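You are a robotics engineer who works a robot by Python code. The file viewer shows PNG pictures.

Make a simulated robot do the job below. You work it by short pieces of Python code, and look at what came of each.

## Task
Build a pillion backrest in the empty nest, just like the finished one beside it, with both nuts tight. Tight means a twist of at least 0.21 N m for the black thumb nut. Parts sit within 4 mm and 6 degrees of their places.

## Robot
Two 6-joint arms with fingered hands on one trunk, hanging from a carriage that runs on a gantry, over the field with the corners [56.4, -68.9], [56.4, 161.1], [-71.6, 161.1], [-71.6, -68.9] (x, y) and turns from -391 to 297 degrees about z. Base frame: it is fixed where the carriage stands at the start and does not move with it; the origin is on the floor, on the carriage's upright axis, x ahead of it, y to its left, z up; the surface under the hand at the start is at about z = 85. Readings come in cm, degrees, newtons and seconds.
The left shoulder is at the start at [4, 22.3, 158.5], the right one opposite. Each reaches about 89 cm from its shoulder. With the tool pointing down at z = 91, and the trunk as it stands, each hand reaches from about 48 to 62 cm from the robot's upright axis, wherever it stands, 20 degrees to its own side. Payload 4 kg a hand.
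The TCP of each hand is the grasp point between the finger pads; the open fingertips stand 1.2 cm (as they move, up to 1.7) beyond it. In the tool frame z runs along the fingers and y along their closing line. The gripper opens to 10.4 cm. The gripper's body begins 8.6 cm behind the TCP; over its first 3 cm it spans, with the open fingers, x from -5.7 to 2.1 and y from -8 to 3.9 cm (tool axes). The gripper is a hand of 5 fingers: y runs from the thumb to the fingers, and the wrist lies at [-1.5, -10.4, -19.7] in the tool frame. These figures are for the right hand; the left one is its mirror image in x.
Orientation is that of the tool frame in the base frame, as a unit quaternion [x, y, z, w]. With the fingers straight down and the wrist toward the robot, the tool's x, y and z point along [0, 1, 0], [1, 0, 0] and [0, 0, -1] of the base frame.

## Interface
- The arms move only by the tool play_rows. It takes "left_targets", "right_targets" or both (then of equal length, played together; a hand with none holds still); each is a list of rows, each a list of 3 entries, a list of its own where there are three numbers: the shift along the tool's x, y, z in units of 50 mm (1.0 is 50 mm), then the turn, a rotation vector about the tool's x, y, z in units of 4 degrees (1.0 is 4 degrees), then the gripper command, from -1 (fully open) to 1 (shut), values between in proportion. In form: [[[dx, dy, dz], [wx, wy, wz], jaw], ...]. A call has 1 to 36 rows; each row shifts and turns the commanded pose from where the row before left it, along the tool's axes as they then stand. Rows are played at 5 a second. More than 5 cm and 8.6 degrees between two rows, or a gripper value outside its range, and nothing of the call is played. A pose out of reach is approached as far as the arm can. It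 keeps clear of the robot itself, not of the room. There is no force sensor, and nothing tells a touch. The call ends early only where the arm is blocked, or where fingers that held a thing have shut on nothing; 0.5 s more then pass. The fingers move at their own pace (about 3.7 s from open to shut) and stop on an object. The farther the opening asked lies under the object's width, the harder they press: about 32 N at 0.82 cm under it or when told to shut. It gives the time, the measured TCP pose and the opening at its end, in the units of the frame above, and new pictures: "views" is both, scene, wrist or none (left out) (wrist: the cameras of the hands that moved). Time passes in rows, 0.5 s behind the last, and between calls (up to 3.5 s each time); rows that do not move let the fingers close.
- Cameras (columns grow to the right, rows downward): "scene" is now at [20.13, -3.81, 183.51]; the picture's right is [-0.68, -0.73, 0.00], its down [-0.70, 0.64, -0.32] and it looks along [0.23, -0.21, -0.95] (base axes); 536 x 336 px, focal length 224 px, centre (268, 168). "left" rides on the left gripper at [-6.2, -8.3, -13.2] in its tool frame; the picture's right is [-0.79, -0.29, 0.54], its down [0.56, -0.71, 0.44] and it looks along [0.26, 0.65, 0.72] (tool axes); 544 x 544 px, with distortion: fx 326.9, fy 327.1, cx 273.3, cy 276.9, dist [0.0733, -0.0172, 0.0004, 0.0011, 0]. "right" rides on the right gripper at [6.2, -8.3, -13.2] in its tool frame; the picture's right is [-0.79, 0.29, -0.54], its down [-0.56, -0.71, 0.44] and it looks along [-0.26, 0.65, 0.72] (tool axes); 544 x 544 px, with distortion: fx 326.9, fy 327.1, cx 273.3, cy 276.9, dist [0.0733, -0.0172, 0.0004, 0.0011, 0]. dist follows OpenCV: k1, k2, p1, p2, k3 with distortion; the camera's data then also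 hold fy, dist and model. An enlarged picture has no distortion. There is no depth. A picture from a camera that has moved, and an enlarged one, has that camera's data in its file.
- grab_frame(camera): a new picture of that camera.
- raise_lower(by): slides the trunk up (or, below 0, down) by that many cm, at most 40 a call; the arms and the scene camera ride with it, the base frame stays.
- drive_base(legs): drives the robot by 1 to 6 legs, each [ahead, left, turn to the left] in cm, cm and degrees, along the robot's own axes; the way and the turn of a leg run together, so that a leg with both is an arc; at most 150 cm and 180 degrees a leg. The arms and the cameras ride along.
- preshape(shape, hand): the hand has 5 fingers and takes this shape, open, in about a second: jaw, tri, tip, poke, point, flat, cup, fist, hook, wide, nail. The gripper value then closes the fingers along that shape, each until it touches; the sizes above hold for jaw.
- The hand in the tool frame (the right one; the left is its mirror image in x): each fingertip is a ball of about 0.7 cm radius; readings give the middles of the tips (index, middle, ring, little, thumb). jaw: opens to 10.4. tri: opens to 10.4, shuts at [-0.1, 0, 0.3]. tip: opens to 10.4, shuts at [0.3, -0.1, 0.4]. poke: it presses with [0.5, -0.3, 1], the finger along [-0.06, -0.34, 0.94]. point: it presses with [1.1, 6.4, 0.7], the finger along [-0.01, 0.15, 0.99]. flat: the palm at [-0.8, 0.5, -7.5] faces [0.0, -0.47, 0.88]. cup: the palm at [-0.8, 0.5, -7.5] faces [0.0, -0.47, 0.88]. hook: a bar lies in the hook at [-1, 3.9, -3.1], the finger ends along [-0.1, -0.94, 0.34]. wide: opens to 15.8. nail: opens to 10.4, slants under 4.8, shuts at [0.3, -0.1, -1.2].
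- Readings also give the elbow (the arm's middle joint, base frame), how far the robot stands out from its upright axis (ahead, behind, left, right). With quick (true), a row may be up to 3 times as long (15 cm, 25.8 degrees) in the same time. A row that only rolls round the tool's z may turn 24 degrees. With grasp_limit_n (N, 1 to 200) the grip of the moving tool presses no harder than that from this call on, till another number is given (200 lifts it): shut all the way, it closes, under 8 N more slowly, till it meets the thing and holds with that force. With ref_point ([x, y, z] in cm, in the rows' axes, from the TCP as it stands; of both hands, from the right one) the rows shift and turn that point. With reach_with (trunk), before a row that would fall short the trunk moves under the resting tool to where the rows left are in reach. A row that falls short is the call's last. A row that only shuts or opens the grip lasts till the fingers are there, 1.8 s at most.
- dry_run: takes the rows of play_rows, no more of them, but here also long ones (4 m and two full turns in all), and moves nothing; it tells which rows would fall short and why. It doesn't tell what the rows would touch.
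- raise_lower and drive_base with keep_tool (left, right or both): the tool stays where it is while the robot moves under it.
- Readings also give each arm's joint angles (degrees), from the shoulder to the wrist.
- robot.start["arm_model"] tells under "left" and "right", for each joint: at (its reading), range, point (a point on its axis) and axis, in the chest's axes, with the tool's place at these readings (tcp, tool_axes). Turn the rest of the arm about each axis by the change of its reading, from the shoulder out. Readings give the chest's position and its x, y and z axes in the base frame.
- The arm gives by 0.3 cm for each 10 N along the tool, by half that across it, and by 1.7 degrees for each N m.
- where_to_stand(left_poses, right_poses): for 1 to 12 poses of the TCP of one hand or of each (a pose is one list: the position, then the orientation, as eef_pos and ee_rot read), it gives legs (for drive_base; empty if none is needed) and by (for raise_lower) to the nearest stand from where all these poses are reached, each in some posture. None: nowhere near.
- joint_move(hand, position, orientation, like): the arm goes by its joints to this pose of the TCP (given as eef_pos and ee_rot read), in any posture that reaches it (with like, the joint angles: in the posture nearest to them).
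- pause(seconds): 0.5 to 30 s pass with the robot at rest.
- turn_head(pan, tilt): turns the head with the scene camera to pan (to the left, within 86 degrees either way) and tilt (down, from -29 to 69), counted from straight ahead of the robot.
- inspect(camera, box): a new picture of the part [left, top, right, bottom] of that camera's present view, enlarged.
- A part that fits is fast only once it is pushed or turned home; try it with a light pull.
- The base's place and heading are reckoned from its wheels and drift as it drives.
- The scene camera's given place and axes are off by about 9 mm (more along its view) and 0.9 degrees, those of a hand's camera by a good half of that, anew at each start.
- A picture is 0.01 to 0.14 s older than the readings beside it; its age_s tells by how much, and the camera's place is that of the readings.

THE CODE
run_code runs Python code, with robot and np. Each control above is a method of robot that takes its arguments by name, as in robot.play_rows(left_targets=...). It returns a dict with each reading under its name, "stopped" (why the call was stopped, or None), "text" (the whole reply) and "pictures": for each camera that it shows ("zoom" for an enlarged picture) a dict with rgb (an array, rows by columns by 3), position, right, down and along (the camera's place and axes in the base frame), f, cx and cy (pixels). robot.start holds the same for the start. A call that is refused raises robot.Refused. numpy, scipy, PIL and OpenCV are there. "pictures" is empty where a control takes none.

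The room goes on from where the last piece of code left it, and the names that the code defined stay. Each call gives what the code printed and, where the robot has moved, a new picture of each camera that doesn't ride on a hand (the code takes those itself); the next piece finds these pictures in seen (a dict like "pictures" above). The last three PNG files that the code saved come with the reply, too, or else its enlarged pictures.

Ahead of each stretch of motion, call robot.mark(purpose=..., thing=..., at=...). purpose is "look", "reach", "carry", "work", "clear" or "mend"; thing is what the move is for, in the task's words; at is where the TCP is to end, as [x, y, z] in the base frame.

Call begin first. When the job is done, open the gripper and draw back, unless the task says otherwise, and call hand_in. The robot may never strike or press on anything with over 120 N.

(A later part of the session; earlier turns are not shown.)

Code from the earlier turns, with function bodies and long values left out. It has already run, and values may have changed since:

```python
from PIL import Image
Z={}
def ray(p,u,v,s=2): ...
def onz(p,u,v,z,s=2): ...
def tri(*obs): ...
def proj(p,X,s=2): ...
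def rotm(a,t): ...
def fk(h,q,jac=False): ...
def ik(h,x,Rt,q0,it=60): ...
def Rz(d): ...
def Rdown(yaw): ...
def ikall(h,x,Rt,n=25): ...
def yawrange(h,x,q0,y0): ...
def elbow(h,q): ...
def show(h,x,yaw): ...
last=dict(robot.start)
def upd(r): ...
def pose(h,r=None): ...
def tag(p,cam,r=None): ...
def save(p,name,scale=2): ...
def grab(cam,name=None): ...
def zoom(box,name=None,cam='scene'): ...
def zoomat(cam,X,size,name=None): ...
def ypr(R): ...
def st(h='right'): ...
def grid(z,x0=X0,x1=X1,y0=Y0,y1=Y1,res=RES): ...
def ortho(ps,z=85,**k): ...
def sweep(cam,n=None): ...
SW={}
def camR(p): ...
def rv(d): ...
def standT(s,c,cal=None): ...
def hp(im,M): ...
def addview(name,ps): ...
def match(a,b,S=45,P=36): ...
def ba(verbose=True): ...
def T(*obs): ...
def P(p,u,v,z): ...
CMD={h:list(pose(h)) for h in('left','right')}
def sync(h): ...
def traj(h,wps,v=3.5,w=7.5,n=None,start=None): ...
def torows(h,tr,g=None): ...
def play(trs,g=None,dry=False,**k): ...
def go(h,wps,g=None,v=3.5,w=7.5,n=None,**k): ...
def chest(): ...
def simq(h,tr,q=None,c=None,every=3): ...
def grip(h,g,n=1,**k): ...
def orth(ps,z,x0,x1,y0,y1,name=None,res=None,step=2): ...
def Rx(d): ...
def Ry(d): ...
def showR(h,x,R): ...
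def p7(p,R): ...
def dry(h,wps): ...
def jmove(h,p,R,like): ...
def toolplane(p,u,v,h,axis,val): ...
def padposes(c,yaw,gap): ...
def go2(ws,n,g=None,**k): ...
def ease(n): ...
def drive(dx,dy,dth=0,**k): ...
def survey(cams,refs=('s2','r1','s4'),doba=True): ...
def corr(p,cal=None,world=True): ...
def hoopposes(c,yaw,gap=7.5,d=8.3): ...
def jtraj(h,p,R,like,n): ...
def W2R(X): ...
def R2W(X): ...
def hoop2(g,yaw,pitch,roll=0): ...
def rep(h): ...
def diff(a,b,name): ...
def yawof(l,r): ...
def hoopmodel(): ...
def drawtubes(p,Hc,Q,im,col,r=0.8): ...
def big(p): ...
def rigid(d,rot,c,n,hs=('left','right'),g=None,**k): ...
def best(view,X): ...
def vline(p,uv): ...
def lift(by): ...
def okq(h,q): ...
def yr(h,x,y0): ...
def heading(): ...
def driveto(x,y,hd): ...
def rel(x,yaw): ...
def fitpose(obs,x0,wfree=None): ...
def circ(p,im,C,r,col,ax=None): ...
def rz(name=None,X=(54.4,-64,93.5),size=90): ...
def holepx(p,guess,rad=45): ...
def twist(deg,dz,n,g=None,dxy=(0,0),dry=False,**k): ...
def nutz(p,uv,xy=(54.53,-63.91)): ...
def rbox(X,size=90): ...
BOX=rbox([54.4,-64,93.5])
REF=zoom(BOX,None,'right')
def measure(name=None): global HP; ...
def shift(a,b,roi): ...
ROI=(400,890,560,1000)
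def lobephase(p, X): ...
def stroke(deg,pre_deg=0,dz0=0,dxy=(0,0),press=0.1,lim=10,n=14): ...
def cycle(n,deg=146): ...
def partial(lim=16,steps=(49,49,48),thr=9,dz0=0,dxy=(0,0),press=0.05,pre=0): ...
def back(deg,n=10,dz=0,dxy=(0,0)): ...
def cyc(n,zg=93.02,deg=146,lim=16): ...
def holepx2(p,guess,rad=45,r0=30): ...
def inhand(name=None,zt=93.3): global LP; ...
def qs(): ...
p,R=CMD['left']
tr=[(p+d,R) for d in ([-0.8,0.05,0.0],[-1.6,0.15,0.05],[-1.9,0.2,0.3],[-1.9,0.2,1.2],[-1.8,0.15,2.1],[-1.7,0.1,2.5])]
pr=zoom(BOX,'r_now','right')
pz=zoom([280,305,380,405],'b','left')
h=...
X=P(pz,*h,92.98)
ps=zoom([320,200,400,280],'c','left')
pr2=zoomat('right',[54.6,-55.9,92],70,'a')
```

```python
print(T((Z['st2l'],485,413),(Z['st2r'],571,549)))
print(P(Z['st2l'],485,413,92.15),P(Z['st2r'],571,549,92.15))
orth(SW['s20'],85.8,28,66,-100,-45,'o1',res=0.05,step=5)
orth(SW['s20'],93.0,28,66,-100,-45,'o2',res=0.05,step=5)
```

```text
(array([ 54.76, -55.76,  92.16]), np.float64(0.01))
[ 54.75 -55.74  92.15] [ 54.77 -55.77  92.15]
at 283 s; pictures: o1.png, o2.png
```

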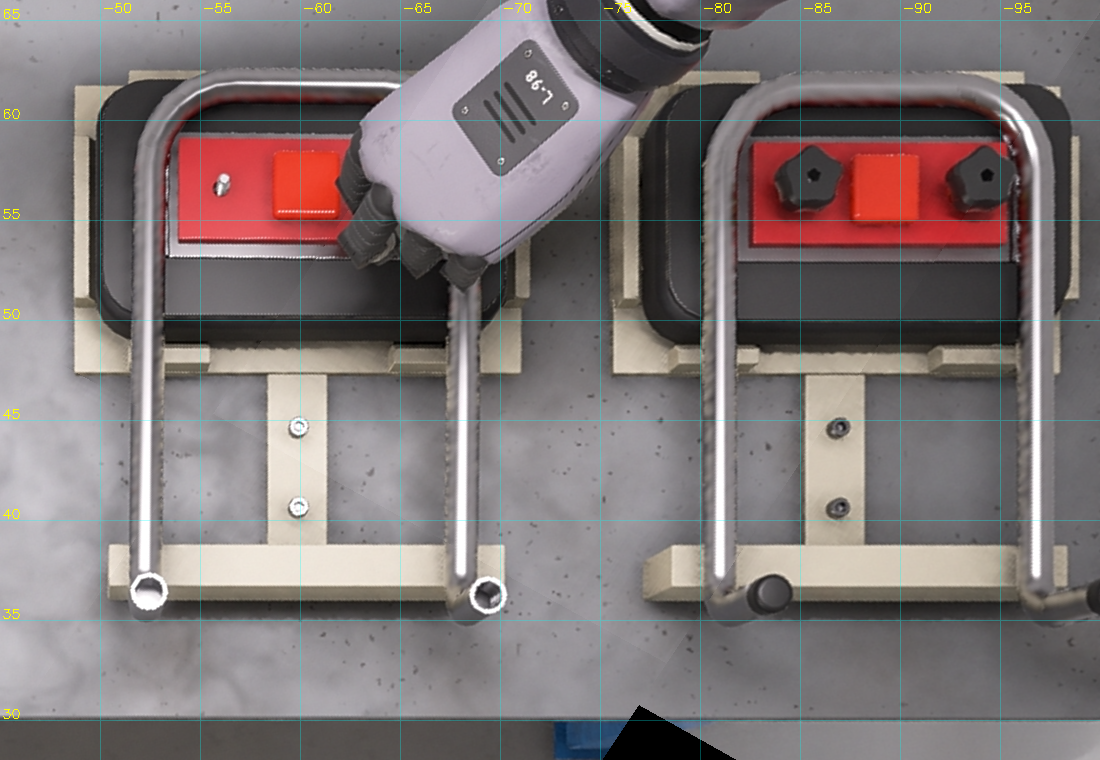

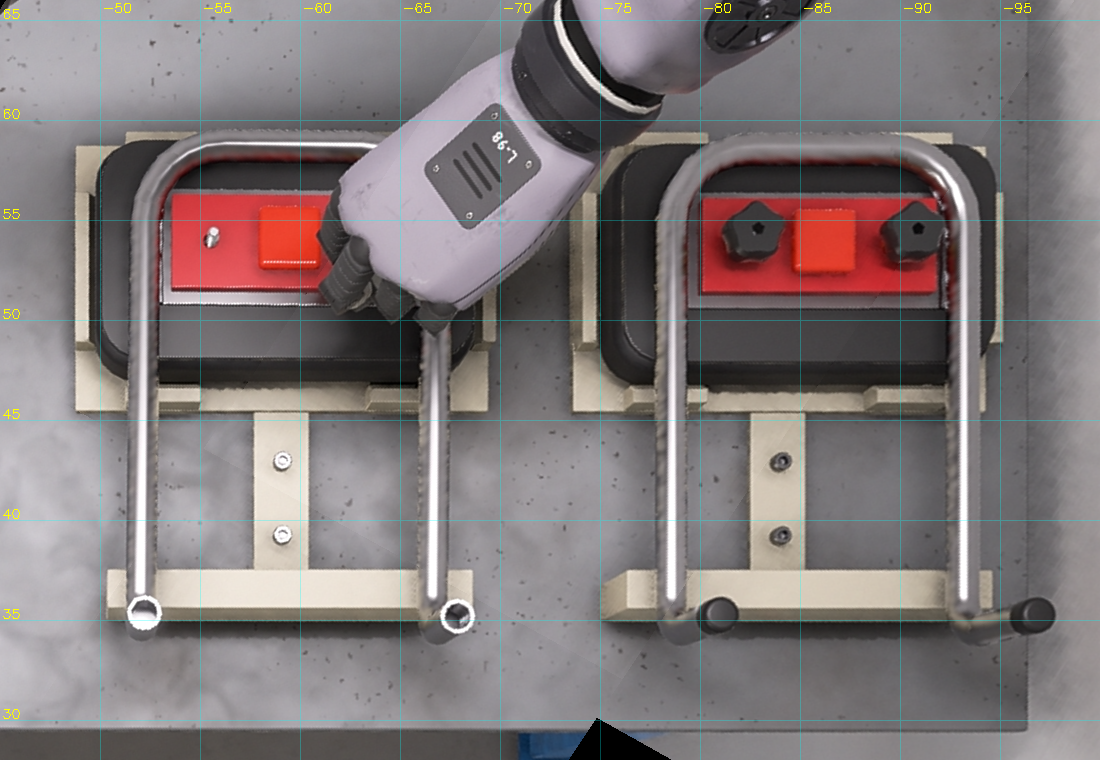

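```python
N2=np.array([51.48,-19.07,87.2])
print(W2R(N2))
```

```text
[ 51.55 -19.18  87.2 ]
at 283 s; pictures: none, as the robot has not moved
```

```python
c0,_=chest()
def rr(X,hd): return Rz(-hd)@(np.array(X)-c0)
for hd in (-81,-76,-70,-60,-45,-30,-10):
    x=rr([51.48,-19.07,86.95],hd);x2=rr([54.6,-55.85,93.0],hd)
    print(hd,x.round(1),[yr('left',x,y0) for y0 in(-100,-60,-20)],'| stud',x2.round(1),yr('left',x2,-80))
```

```text
-81 [ -6.3  29.2 -68.1] [[-176, 4], [-176, 4], [-176, 4]] | stud [ 30.5  26.6 -62.1] [-160, -12]
-76 [ -3.7  29.7 -68.1] [[-180, 0], [-180, 0], [-180, 0]] | stud [ 32.7  23.8 -62.1] [-160, -12]
-70 [ -0.6  29.9 -68.1] [[-180, -4], [-180, -4], [-180, -4]] | stud [ 35.   20.2 -62.1] [-156, -12]
-60 [  4.6  29.5 -68.1] [[-176, -4], [-176, -4], [-176, -4]] | stud [ 38.   13.9 -62.1] [-148, -20]
-45 [ 12.1  27.3 -68.1] [[-172, 4], [-172, 4], [-172, 4]] | stud [ 40.3   3.5 -62.1] [-136, -40]
-30 [ 18.7  23.3 -68.1] [[-164, -12], [-164, -12], [-164, -12]] | stud [ 39.8  -7.  -62.1] None
-10 [ 25.6  15.5 -68.1] [[-152, -12], [-152, -12], [-152, -12]] | stud [ 35.  -20.2 -62.1] None
at 283 s; pictures: none, as the robot has not moved
```

```python
Xh=W2R([51.48,-19.07,90.0])
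tr=traj('left',[([52.5,-50,96.0],Rdown(-208)),([51.8,-27,93.5],Rdown(-162)),(Xh,Rdown(-149))],v=3.8,w=7.5)
simq('left',tr);r=play({'left':tr},0.15,dry=True)
```

```text
0 [ 52.77 -62.37  95.57] [  16.   12.    0.   60. -154.  111.   23.] 0
3 [ 52.57 -52.88  95.98] [  -3.   20.    0.   80. -134.  104.   44.] 0
6 [ 52.3  -42.69  95.71] [ -25.   30.    0.   92. -116.   83.   59.] 0
9 [ 51.98 -32.52  94.49] [ -48.   36.    0.   95. -101.   56.   62.] 0
12 [ 51.67 -22.86  91.99] [-61.  29.   0.  87. -80.  39.  44.] 0
14 [ 51.55 -19.18  90.  ] [-62.  25.   0.  80. -71.  38.  33.] 0
every row is in reach
left fingertips at the last pose, as now bent (base frame): [[50.2, -19.3, 89.7], [51.1, -20.6, 89.7], [53.4, -21.1, 95.9], [54.4, -22.4, 96.4], [52.3, -18.8, 89.9]]
at 283 s; pictures: scene
```

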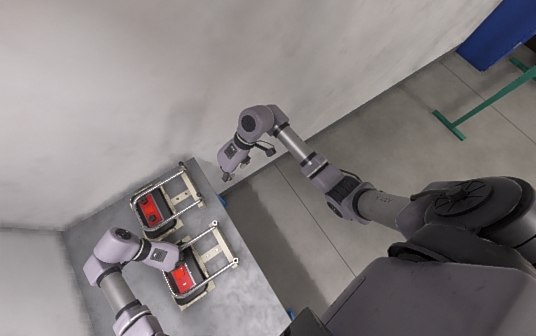

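```python
print(list(SW.keys()));print(list(Z.keys()))
import os,glob
print(sorted(glob.glob('*.png'),key=os.path.getmtime)[:40])
q=simq('left',traj('left',[([52.5,-50,96.0],Rdown(-228)),([51.8,-27,93.5],Rdown(-222)),(Xh,Rdown(-221)),(Xh-[0,0,3],Rdown(-221))],v=3.8,w=7.5))
for qq in (q,[-62,25,0,80,-71,38,33],[-61,29,0,87,-80,39,44]):
    p_,R_,P_,A_=fk('left',np.array(qq,float),True);c0,A=chest();print((c0+P_@A.T).round(0))
```

```text
['s0', 'r0', 'l0', 's1', 'r1', 'l1', 'r2', 's2', 's4', 'l4', 'r5', 'l5', 'r6', 's10', 'l10', 'r10', 'l11', 'r11', 's12', 'l12', 'r12', 's13', 'l13', 'r13', 's14', 's15', 'l15', 's16', 'l16', 's17', 'l17', 'r17', 's18', 'l18', 's19', 'l19', 'r19', 's20', 'l20', 'r20']
['a', 'b', 'c', 'r0', 'l0', 's0', 'd', 'ra', 'rb', 'rc', 'n', 'sg', 's1', 'r1', 'l1', 's1pad', 's1nest', 'r2', 's2', 'r3', 'r4', 's3', 'r4z', 'fin', 's4pad', 'bl', 'l5', 'r6', 'bl2', 'bl3', 'bl4', 'bl5', 'bl6', 'l7', 'r7', 'l8', 'r8', 'l9', 'l10', 'r10', 'l11', 'r11', 'l12', 'r12', 'l12z', 'r12z', 's12z', 'l13', 'r13', 's13', 'l14', 'r14', 'l15', 'r15', 's15', 'l16', 'r16', 'r17', 'r18', 'l18', 's18', 'r19', 'l19', 'l19z', 'l20', 'l20z', 'r21', 's21', 'r22', 'r22z', 'l22', 'r23', 'l23', 'r24', 'l24', 'r25', 'l25', 'r26', 'l26', 's26', 's26e', 's27', 's28', 'r28', 'ra1', 'ra2', 's29', 's29z', 'l30', 'r30', 's30', 'l31', 'l32', 'l33', 'l34', 'l35', 'r35', 'r35z', 's35z', 'l35z', 'r36z', 's36z', 'l36z', 'r37z', 'l37', 'r38z', 'l39', 'l39z', 'l40z', 'l41z', 'r42z', 'l42z', 'r43z', 'l43z', 'r44z', 'l44z', 'r45z', 'l45z', 'l46z', 'l47z', 'n1z', 'st2l', 'st2r']
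['z0.png', 'z1.png', 'z2.png', 'a2.png', 'l_now.png', 'r_now.png', 's_now.png', 'b.png', 'c.png', 'a.png', 'o1.png', 'o2.png']
0 [ 52.77 -62.38  95.57] [  17.   12.    0.   60. -155.  112.   22.] 0
3 [ 52.57 -52.97  95.98] [  -1.   17.    0.   80. -144.  112.   30.] 0
6 [ 52.3  -42.84  95.72] [ -18.   24.    0.   93. -135.  105.   36.] 0
9 [ 51.98 -32.73  94.52] [ -34.   29.    0.   98. -129.   92.   36.] 0
12 [ 51.65 -22.21  92.26] [ -49.   31.    0.   96. -126.   76.   31.] 0
15 [ 51.55 -19.18  87.  ] [ -46.   26.    0.   83. -129.   71.   22.] 0
[[ 39. -31. 155.]
 [ 46. -30. 155.]
 [ 58.  -8. 131.]
 [ 60. -12. 122.]
 [ 58. -27. 107.]
 [ 56. -25. 102.]]
[[ 39. -31. 155.]
 [ 46. -30. 155.]
 [ 57.  -2. 138.]
 [ 59.  -2. 128.]
 [ 61. -15. 110.]
 [ 59. -17. 105.]]
[[ 39. -31. 155.]
 [ 46. -30. 155.]
 [ 59.  -3. 138.]
 [ 61.  -5. 128.]
 [ 62. -20. 112.]
 [ 59. -21. 107.]]
at 283 s; pictures: none, as the robot has not moved
```

```python
Image.fromarray(big(Z['s0'])).save('a.png');Image.fromarray(big(Z['r0'])).save('b.png');Image.fromarray(big(Z['rb'])).save('c.png')
```

```text
at 283 s; pictures: a.png, b.png, c.png
```

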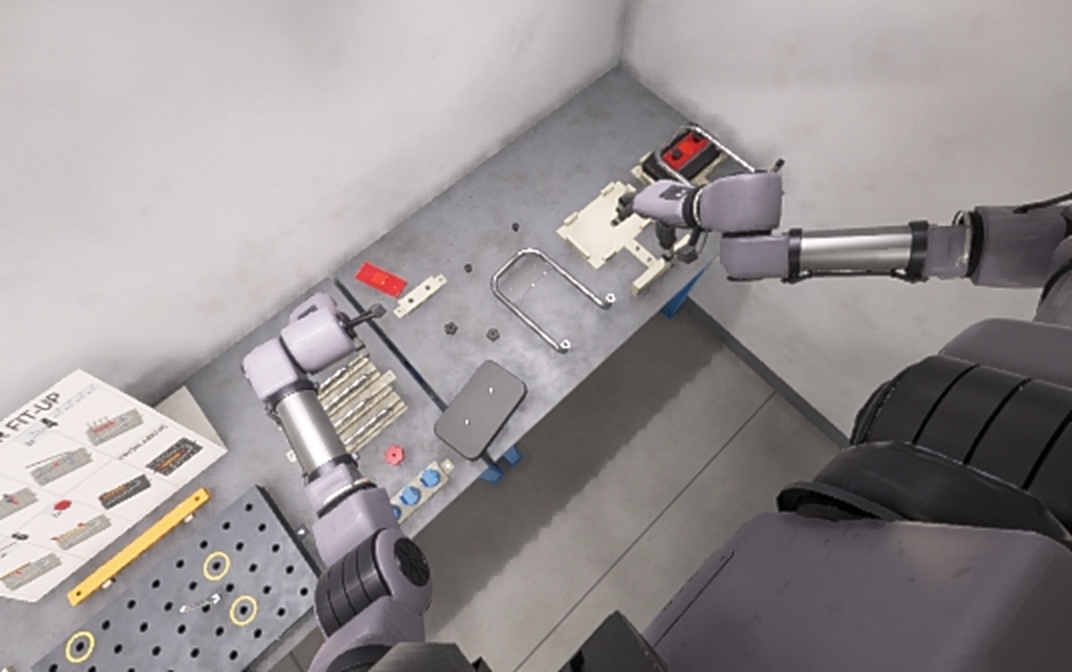

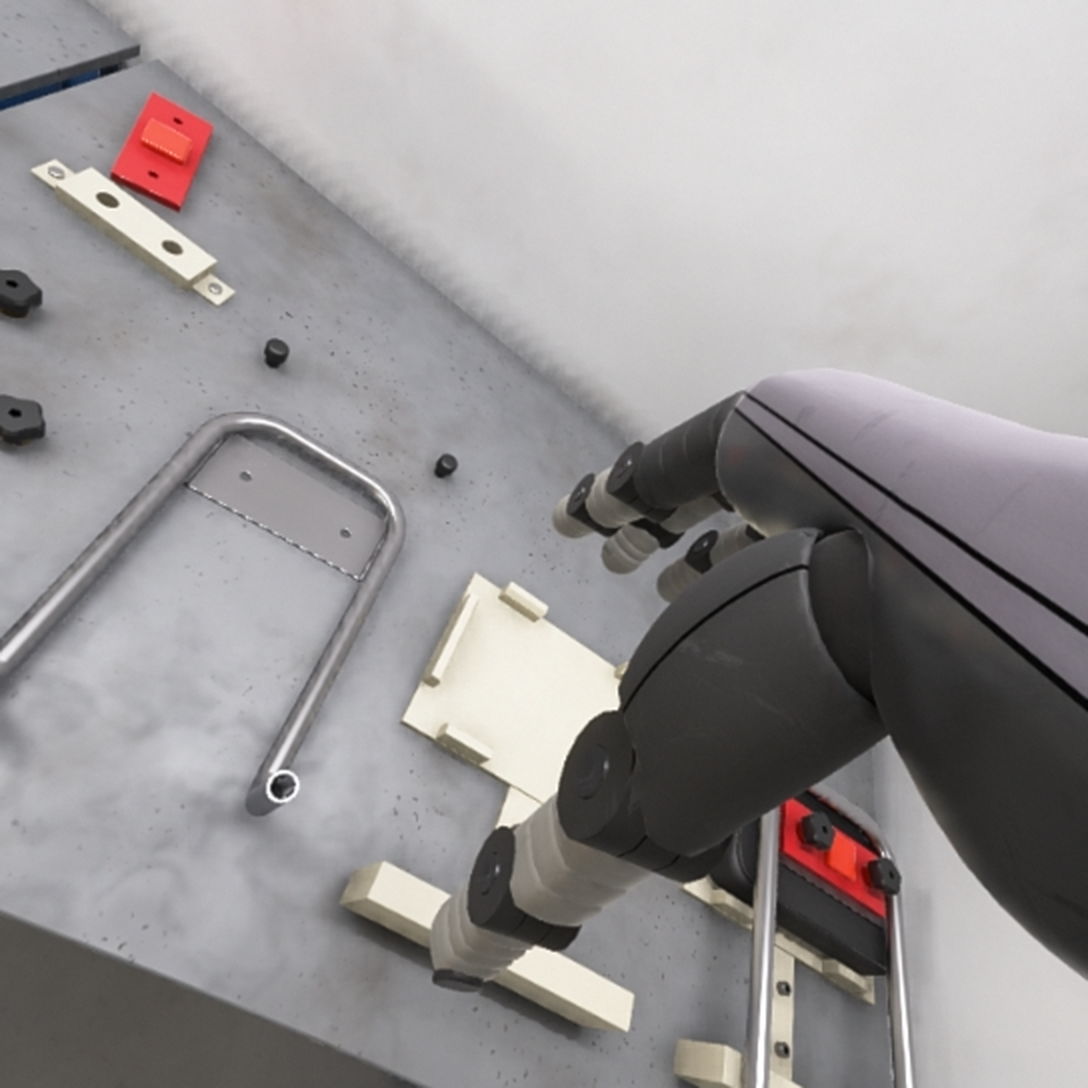

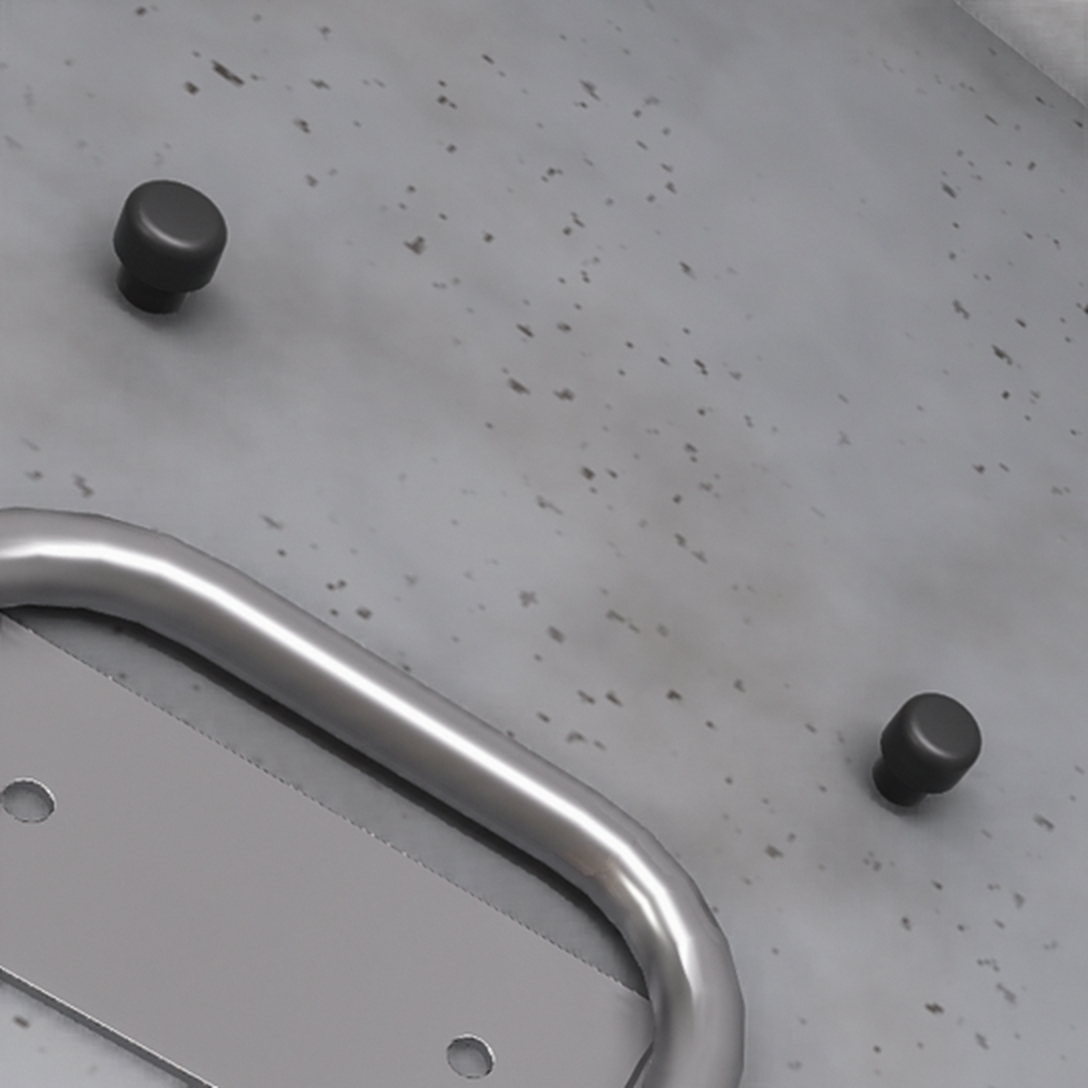

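```python
robot.mark(purpose='reach',thing='black thumb nut',at=list(map(float,W2R([51.48,-19.07,86.95]))))
tr=traj('left',[([52.5,-50,96.0],Rdown(-230)),([51.8,-27,93.5],Rdown(-225)),(Xh,Rdown(-224))],v=3.8,w=7.5)
play({'left':tr},0.15);rep('left')
pz=zoomat('left',[51.48,-19.07,87.2],140,'b');Z['n2z']=pz
u,v=proj(corr(pz),[51.48,-19.07,87.2])[0];h=holepx(pz,(u,v),60);X=P(pz,*h,87.2);print(u,v,h,X,lobephase(pz,X));print(toolplane(pz,*h,'left',2,last['left_eef_pos'][2]-87.2))
```

```text
left t 286.6 pos [ 51.43 -19.27  90.2 ] yaw/tilt 135.9 [ 0.13 -0.32] w 4.24 q [-49.8, 29.0, 0.0, 91.5, -129.4, 73.5, 25.4] stopped None base [23.27, -29.85, -80.8] chest [23.59, -29.86, 155.05]
   err [-0.12 -0.09  0.2 ] tips [[-0.78, 2.91, 0.31], [0.96, 2.95, 0.46], [2.57, -0.8, -5.51], [4.22, -0.97, -6.21], [0.02, -3.03, 0.29]]
547.0525273686019 498.9450558020278 [533.7  498.85] [ 51.37 -19.1   87.2 ] -8.057742246640236
[-0.04  0.04  3.  ]
at 287 s; pictures: scene, b.png
```

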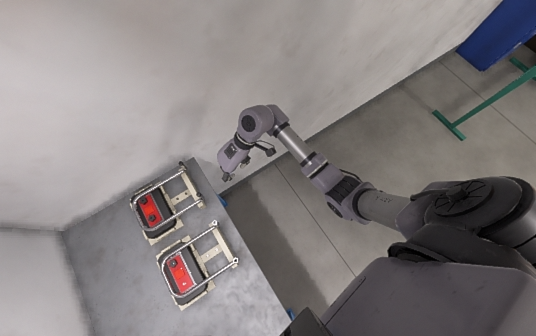

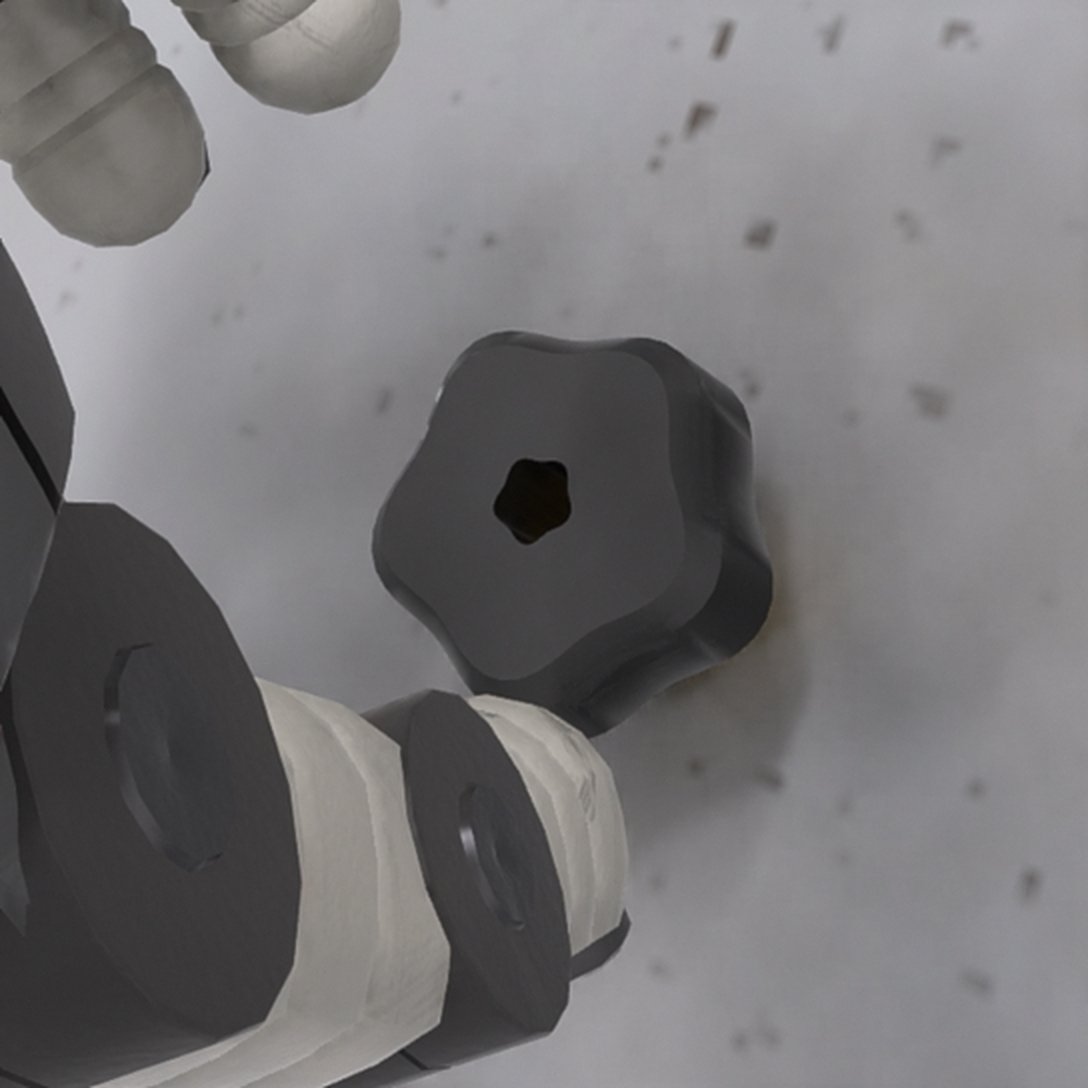

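```python
Xg=np.array([51.48,-19.16,86.95])
tr=traj('left',[(Xg,Rdown(-226))],n=4)
play({'left':tr+[tr[-1]]*2},[0.15]*4+[1,1],grasp_limit_n=9);rep('left')
LP=np.array([295,458.]);inhand('b',87.2)
```

```text
left t 289.6 pos [ 51.4  -19.17  87.2 ] yaw/tilt 134.31 [ 0.19 -0.17] w 1.86 q [-45.7, 25.5, 0.0, 84.4, -132.7, 73.1, 20.4] stopped None base [23.27, -29.85, -80.8] chest [23.6, -29.86, 155.05]
   err [-0.08 -0.01  0.25] tips [[-0.78, 1.48, 0.39], [0.98, 1.53, 0.35], [2.64, -0.69, -6.22], [4.2, -0.93, -6.85], [0.05, -2.13, 0.26]]
   in hand px [324. 480.] [ 51.42 -19.19  87.2 ] lobe-hand 0.0 lobe -9.7 yaw err 0.31
at 290 s; pictures: scene, b.png
```

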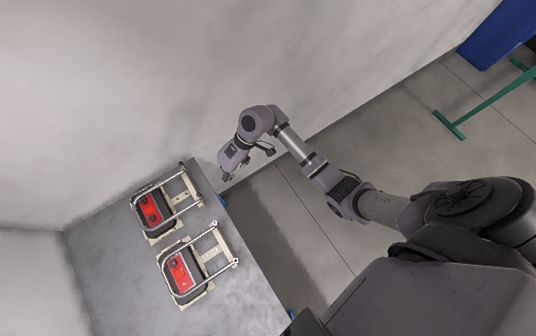

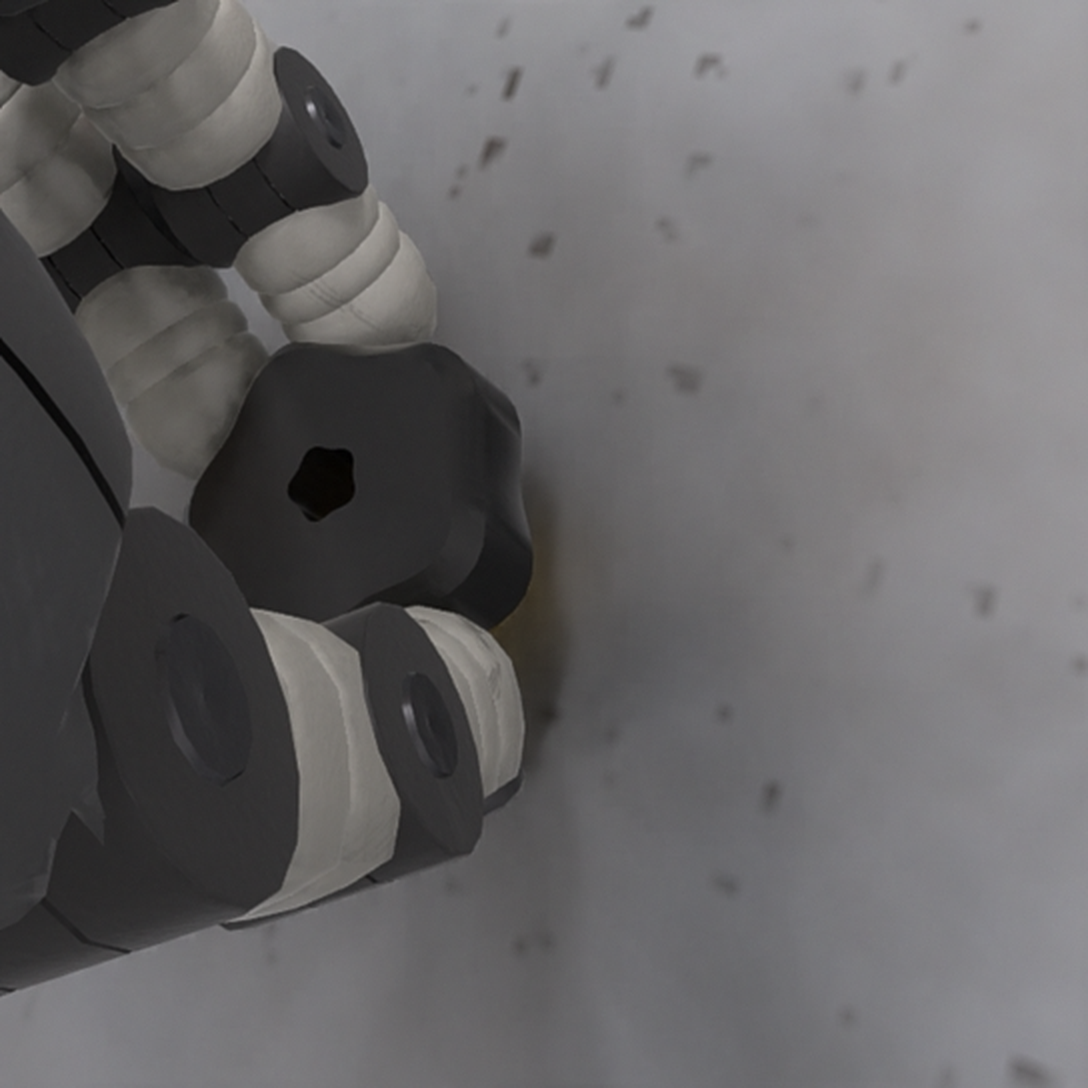

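```python
S2=np.array([54.76,-55.76,92.16])
robot.mark(purpose='carry',thing='black thumb nut',at=list(map(float,W2R([54.76,-55.76,93.3]))))
Xh=W2R([54.76,-55.76,94.9])
tr=traj('left',[(Xg+[0,-0.2,2.0],Rdown(-226))],n=3)
tr2=traj('left',[([52.2,-27,93.5],Rdown(-195)),([53.8,-44,96.2],Rdown(-135)),(Xh+[0,0.6,0.7],Rdown(-98)),(Xh,Rdown(-92))],v=3.0,w=7.5,start=tr[-1])
simq('left',tr+tr2);r=play({'left':tr+tr2},1,dry=True)
if 'every row is in reach' in r['text']:
    play({'left':tr+tr2},1);rep('left')
    pl=zoom([220,260,400,440],'b','left');BOX=rbox([54.76,-55.76,92.8],80);pr=zoom(BOX,'a','right');pr['view']='r20';Z['l50']=pl;Z['r50']=pr
```

```text
0 [ 51.48 -19.21  87.5 ] [ -46.   26.    0.   85. -132.   73.   20.] 0
3 [ 51.54 -20.01  89.45] [ -48.   28.    0.   89. -129.   74.   25.] 0
6 [ 51.98 -24.72  92.59] [ -49.   34.    0.   93. -114.   69.   40.] 0
9 [ 52.5  -30.16  94.33] [ -48.   37.    0.   95. -103.   60.   55.] 0
12 [ 53.05 -35.98  95.52] [-46.  37.   0.  96. -97.  51.  70.] 0
15 [ 53.62 -42.02  96.15] [-43.  36.   0.  98. -99.  41.  90.] 0
18 [ 54.27 -48.77  96.12] [ -36.   33.    0.   98. -112.   35.  119.] 0
21 [ 54.8  -54.91  95.68] [ -29.   29.    0.   99. -138.   35.  156.] 0
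23 [ 54.81 -55.87  94.9 ] [ -27.   26.    0.  100. -149.   35.  170.] 0
every row is in reach
left fingertips at the last pose, as now bent (base frame): [[54.0, -57.4, 94.5], [55.7, -57.5, 94.5], [57.4, -55.4, 101.1], [59.0, -55.1, 101.7], [54.9, -53.9, 94.6]]
left t 294.8 pos [ 54.73 -55.92  95.1 ] yaw/tilt -91.83 [0.12 0.11] w 1.78 q [-27.4, 26.6, 0.0, 100.5, -149.0, 35.4, 170.1] stopped None base [23.27, -29.85, -80.8] chest [23.59, -29.86, 155.05]
   err [-0.08 -0.05  0.2 ] tips [[-0.64, 1.48, 0.56], [0.98, 1.53, 0.35], [2.67, -0.45, -6.7], [4.29, -0.66, -7.04], [-0.17, -2.01, 0.35]]
at 295 s; pictures: scene, b.png, a.png
```

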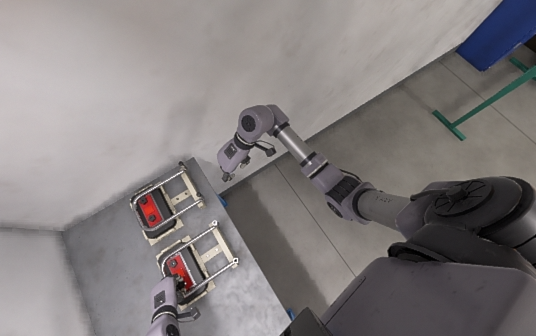

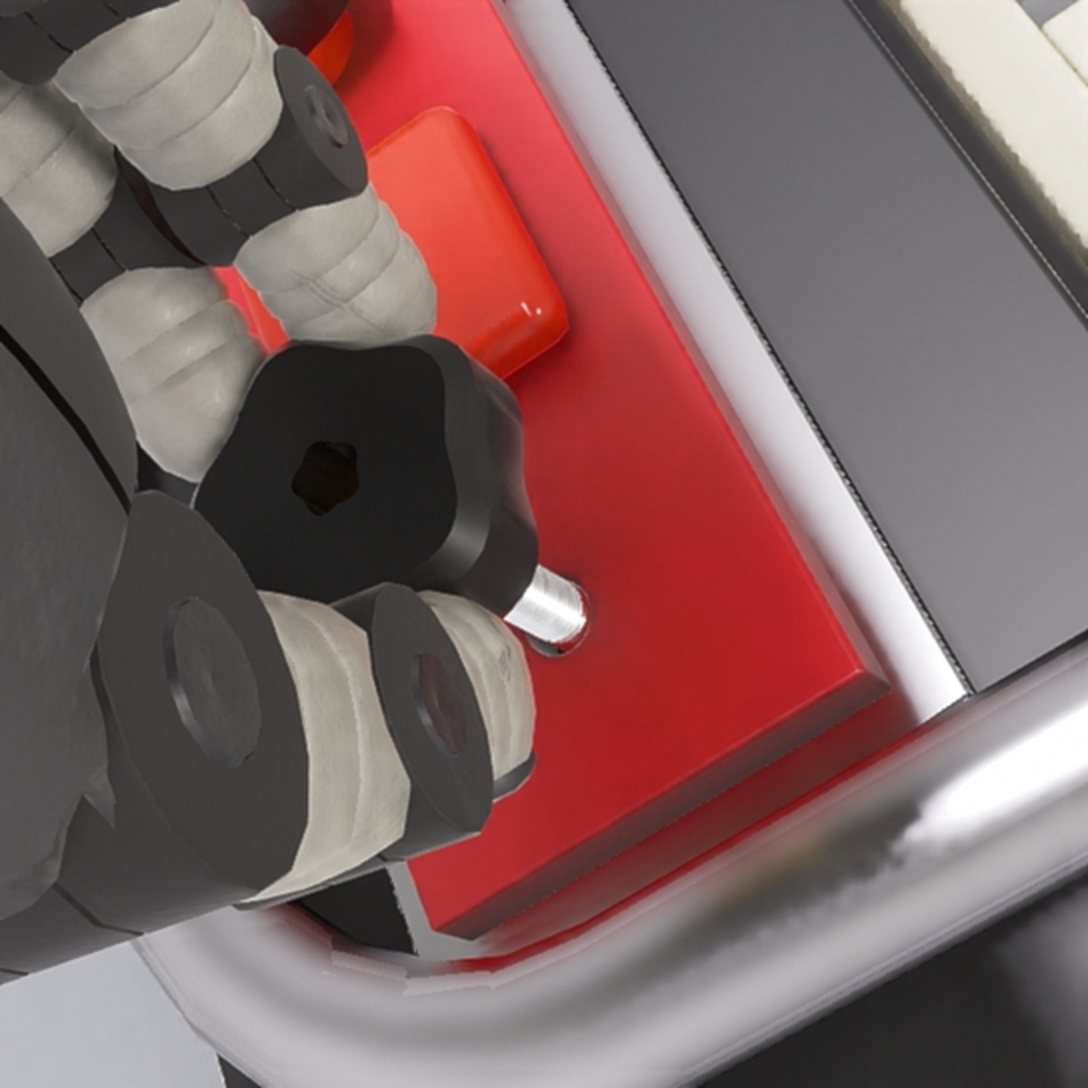

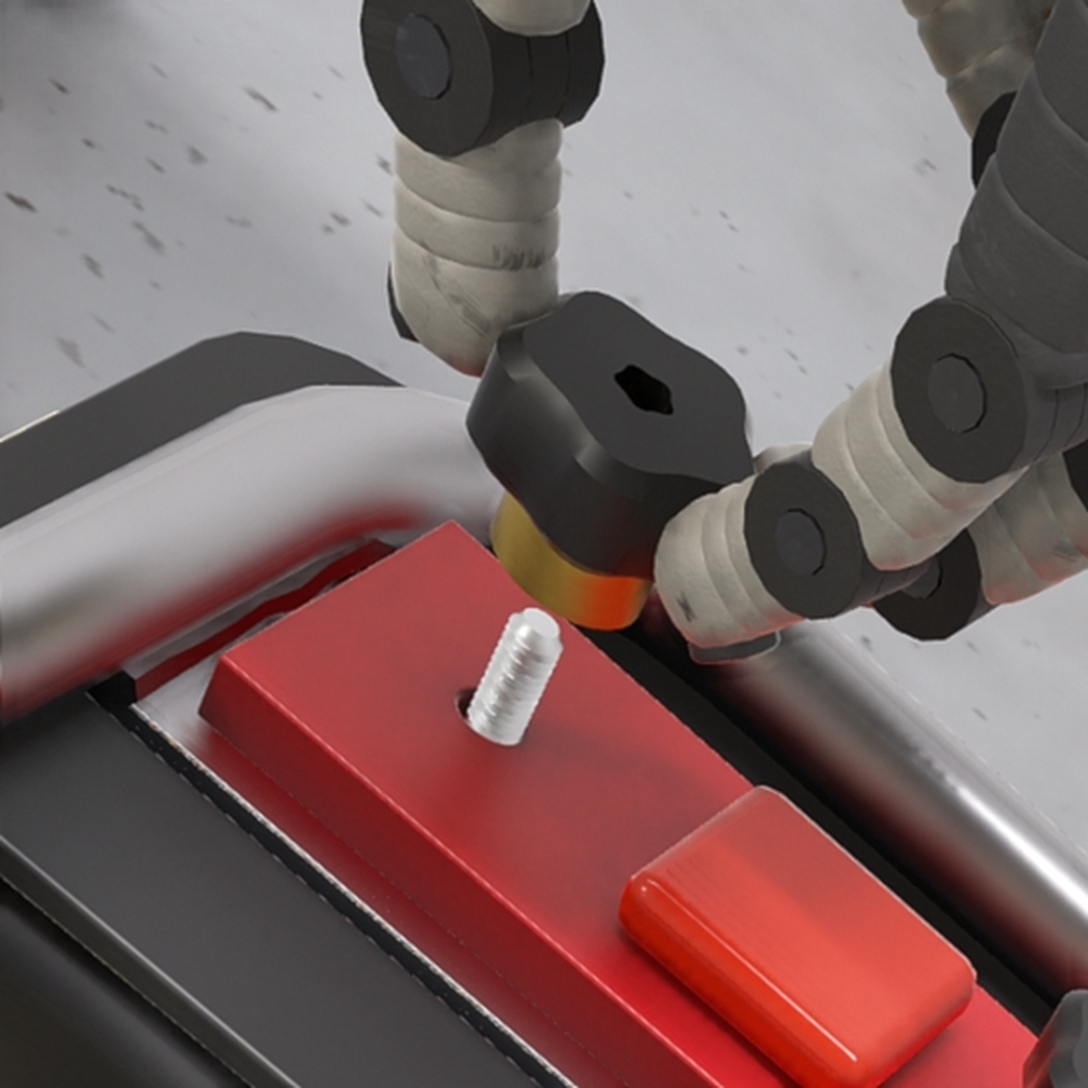

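```python
hl=holepx2(pl,(326,477));hr=holepx(pr,(643,388),40)
Xn,e=T((pl,*hl),(pr,*hr));print(hl,hr,Xn,e)
print('stud top R',P(pr,539,623,92.16),' stud base L',P(pl,557,613,90.8),' base R',P(pr,497,722,90.8))
print('nut L',P(pl,*hl,Xn[2]),'nut R',P(pr,*hr,Xn[2]))
im=big(pr).copy()
for dz,r_ in ((0,0.28),(-2.2,0.85),(-2.2,0.3)): circ(pr,im,Xn+[0,0,dz],r_,(0,255,0))
Sr=P(pr,539,623,92.16)
for z in (92.16,90.8,Xn[2]-2.2): circ(pr,im,[Sr[0],Sr[1],z],0.29,(0,255,255))
Image.fromarray(im).save('a.png')
im=big(pl).copy()
for dz,r_ in ((0,0.28),(-2.2,0.85),(90.8-Xn[2],0.29)): circ(pl,im,Xn+[0,0,dz],r_,(0,255,0))
for z in (92.16,90.8): circ(pl,im,[Sr[0],Sr[1],z],0.29,(0,255,255))
Image.fromarray(im).save('b.png')
```

```text
[326. 477.] [644.33 390.04] [ 54.7  -55.75  95.07] 0.0
stud top R [ 54.74 -55.76  92.16]  stud base L [ 54.78 -55.71  90.8 ]  base R [ 54.85 -55.76  90.8 ]
nut L [ 54.7  -55.75  95.07] nut R [ 54.71 -55.75  95.07]
at 295 s; pictures: a.png, b.png
```

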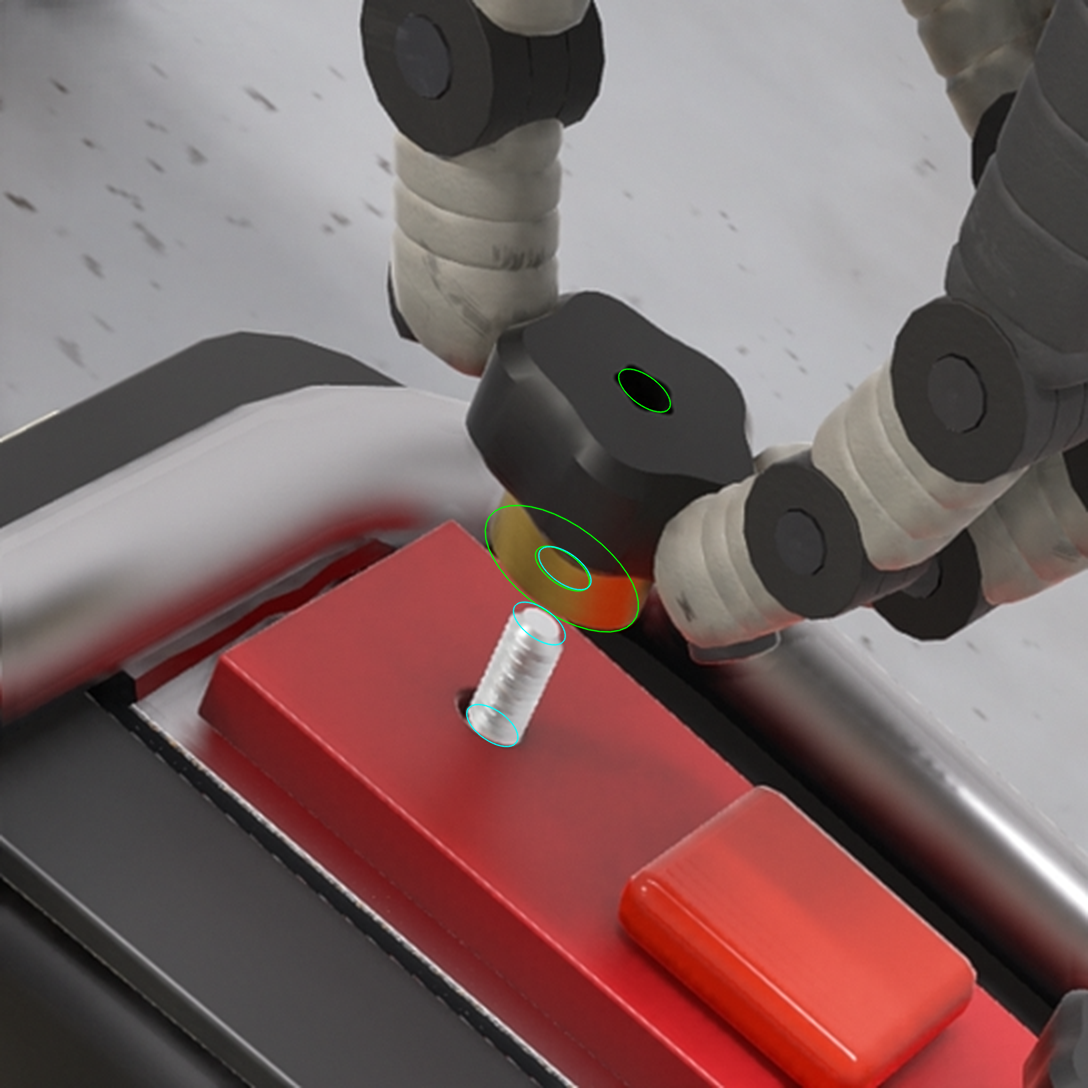

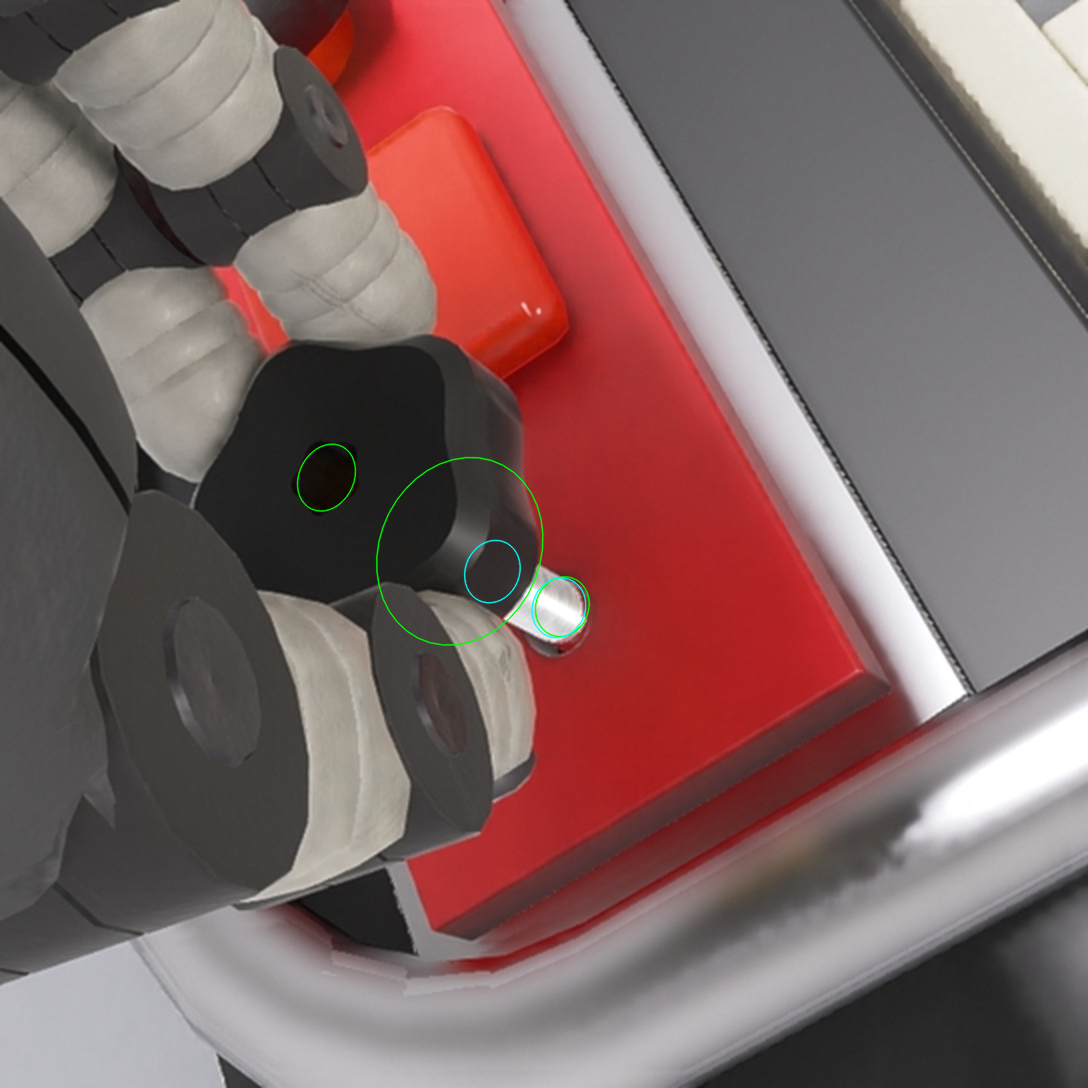

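```python
p,R=CMD['left']
tr=[(p+[0.03,0.06,-d],R) for d in (0.3,0.6,0.85,1.05,1.2)]
play({'left':tr},1);rep('left')
REF=pr;XY=(54.75,-55.75)
pr=zoom(BOX,'a','right');pr['view']='r20';LP=np.array([326.,477]);inhand('b',93.87)
```

```text
left t 296.0 pos [ 54.74 -55.91  93.75] yaw/tilt -91.95 [ 0.11 -0.  ] w 1.78 q [-26.8, 25.2, 0.0, 97.4, -147.8, 33.6, 166.8] stopped None base [23.27, -29.85, -80.8] chest [23.59, -29.86, 155.05]
   err [-0.1  -0.1   0.05] tips [[-0.64, 1.48, 0.56], [0.98, 1.53, 0.35], [2.67, -0.45, -6.7], [4.29, -0.66, -7.04], [0.04, -1.98, 0.29]]
   in hand px [321. 475.] [ 54.84 -55.63  93.87] lobe-hand 0.8 lobe -19.2 yaw err 0.05
at 296 s; pictures: scene, a.png, b.png
```

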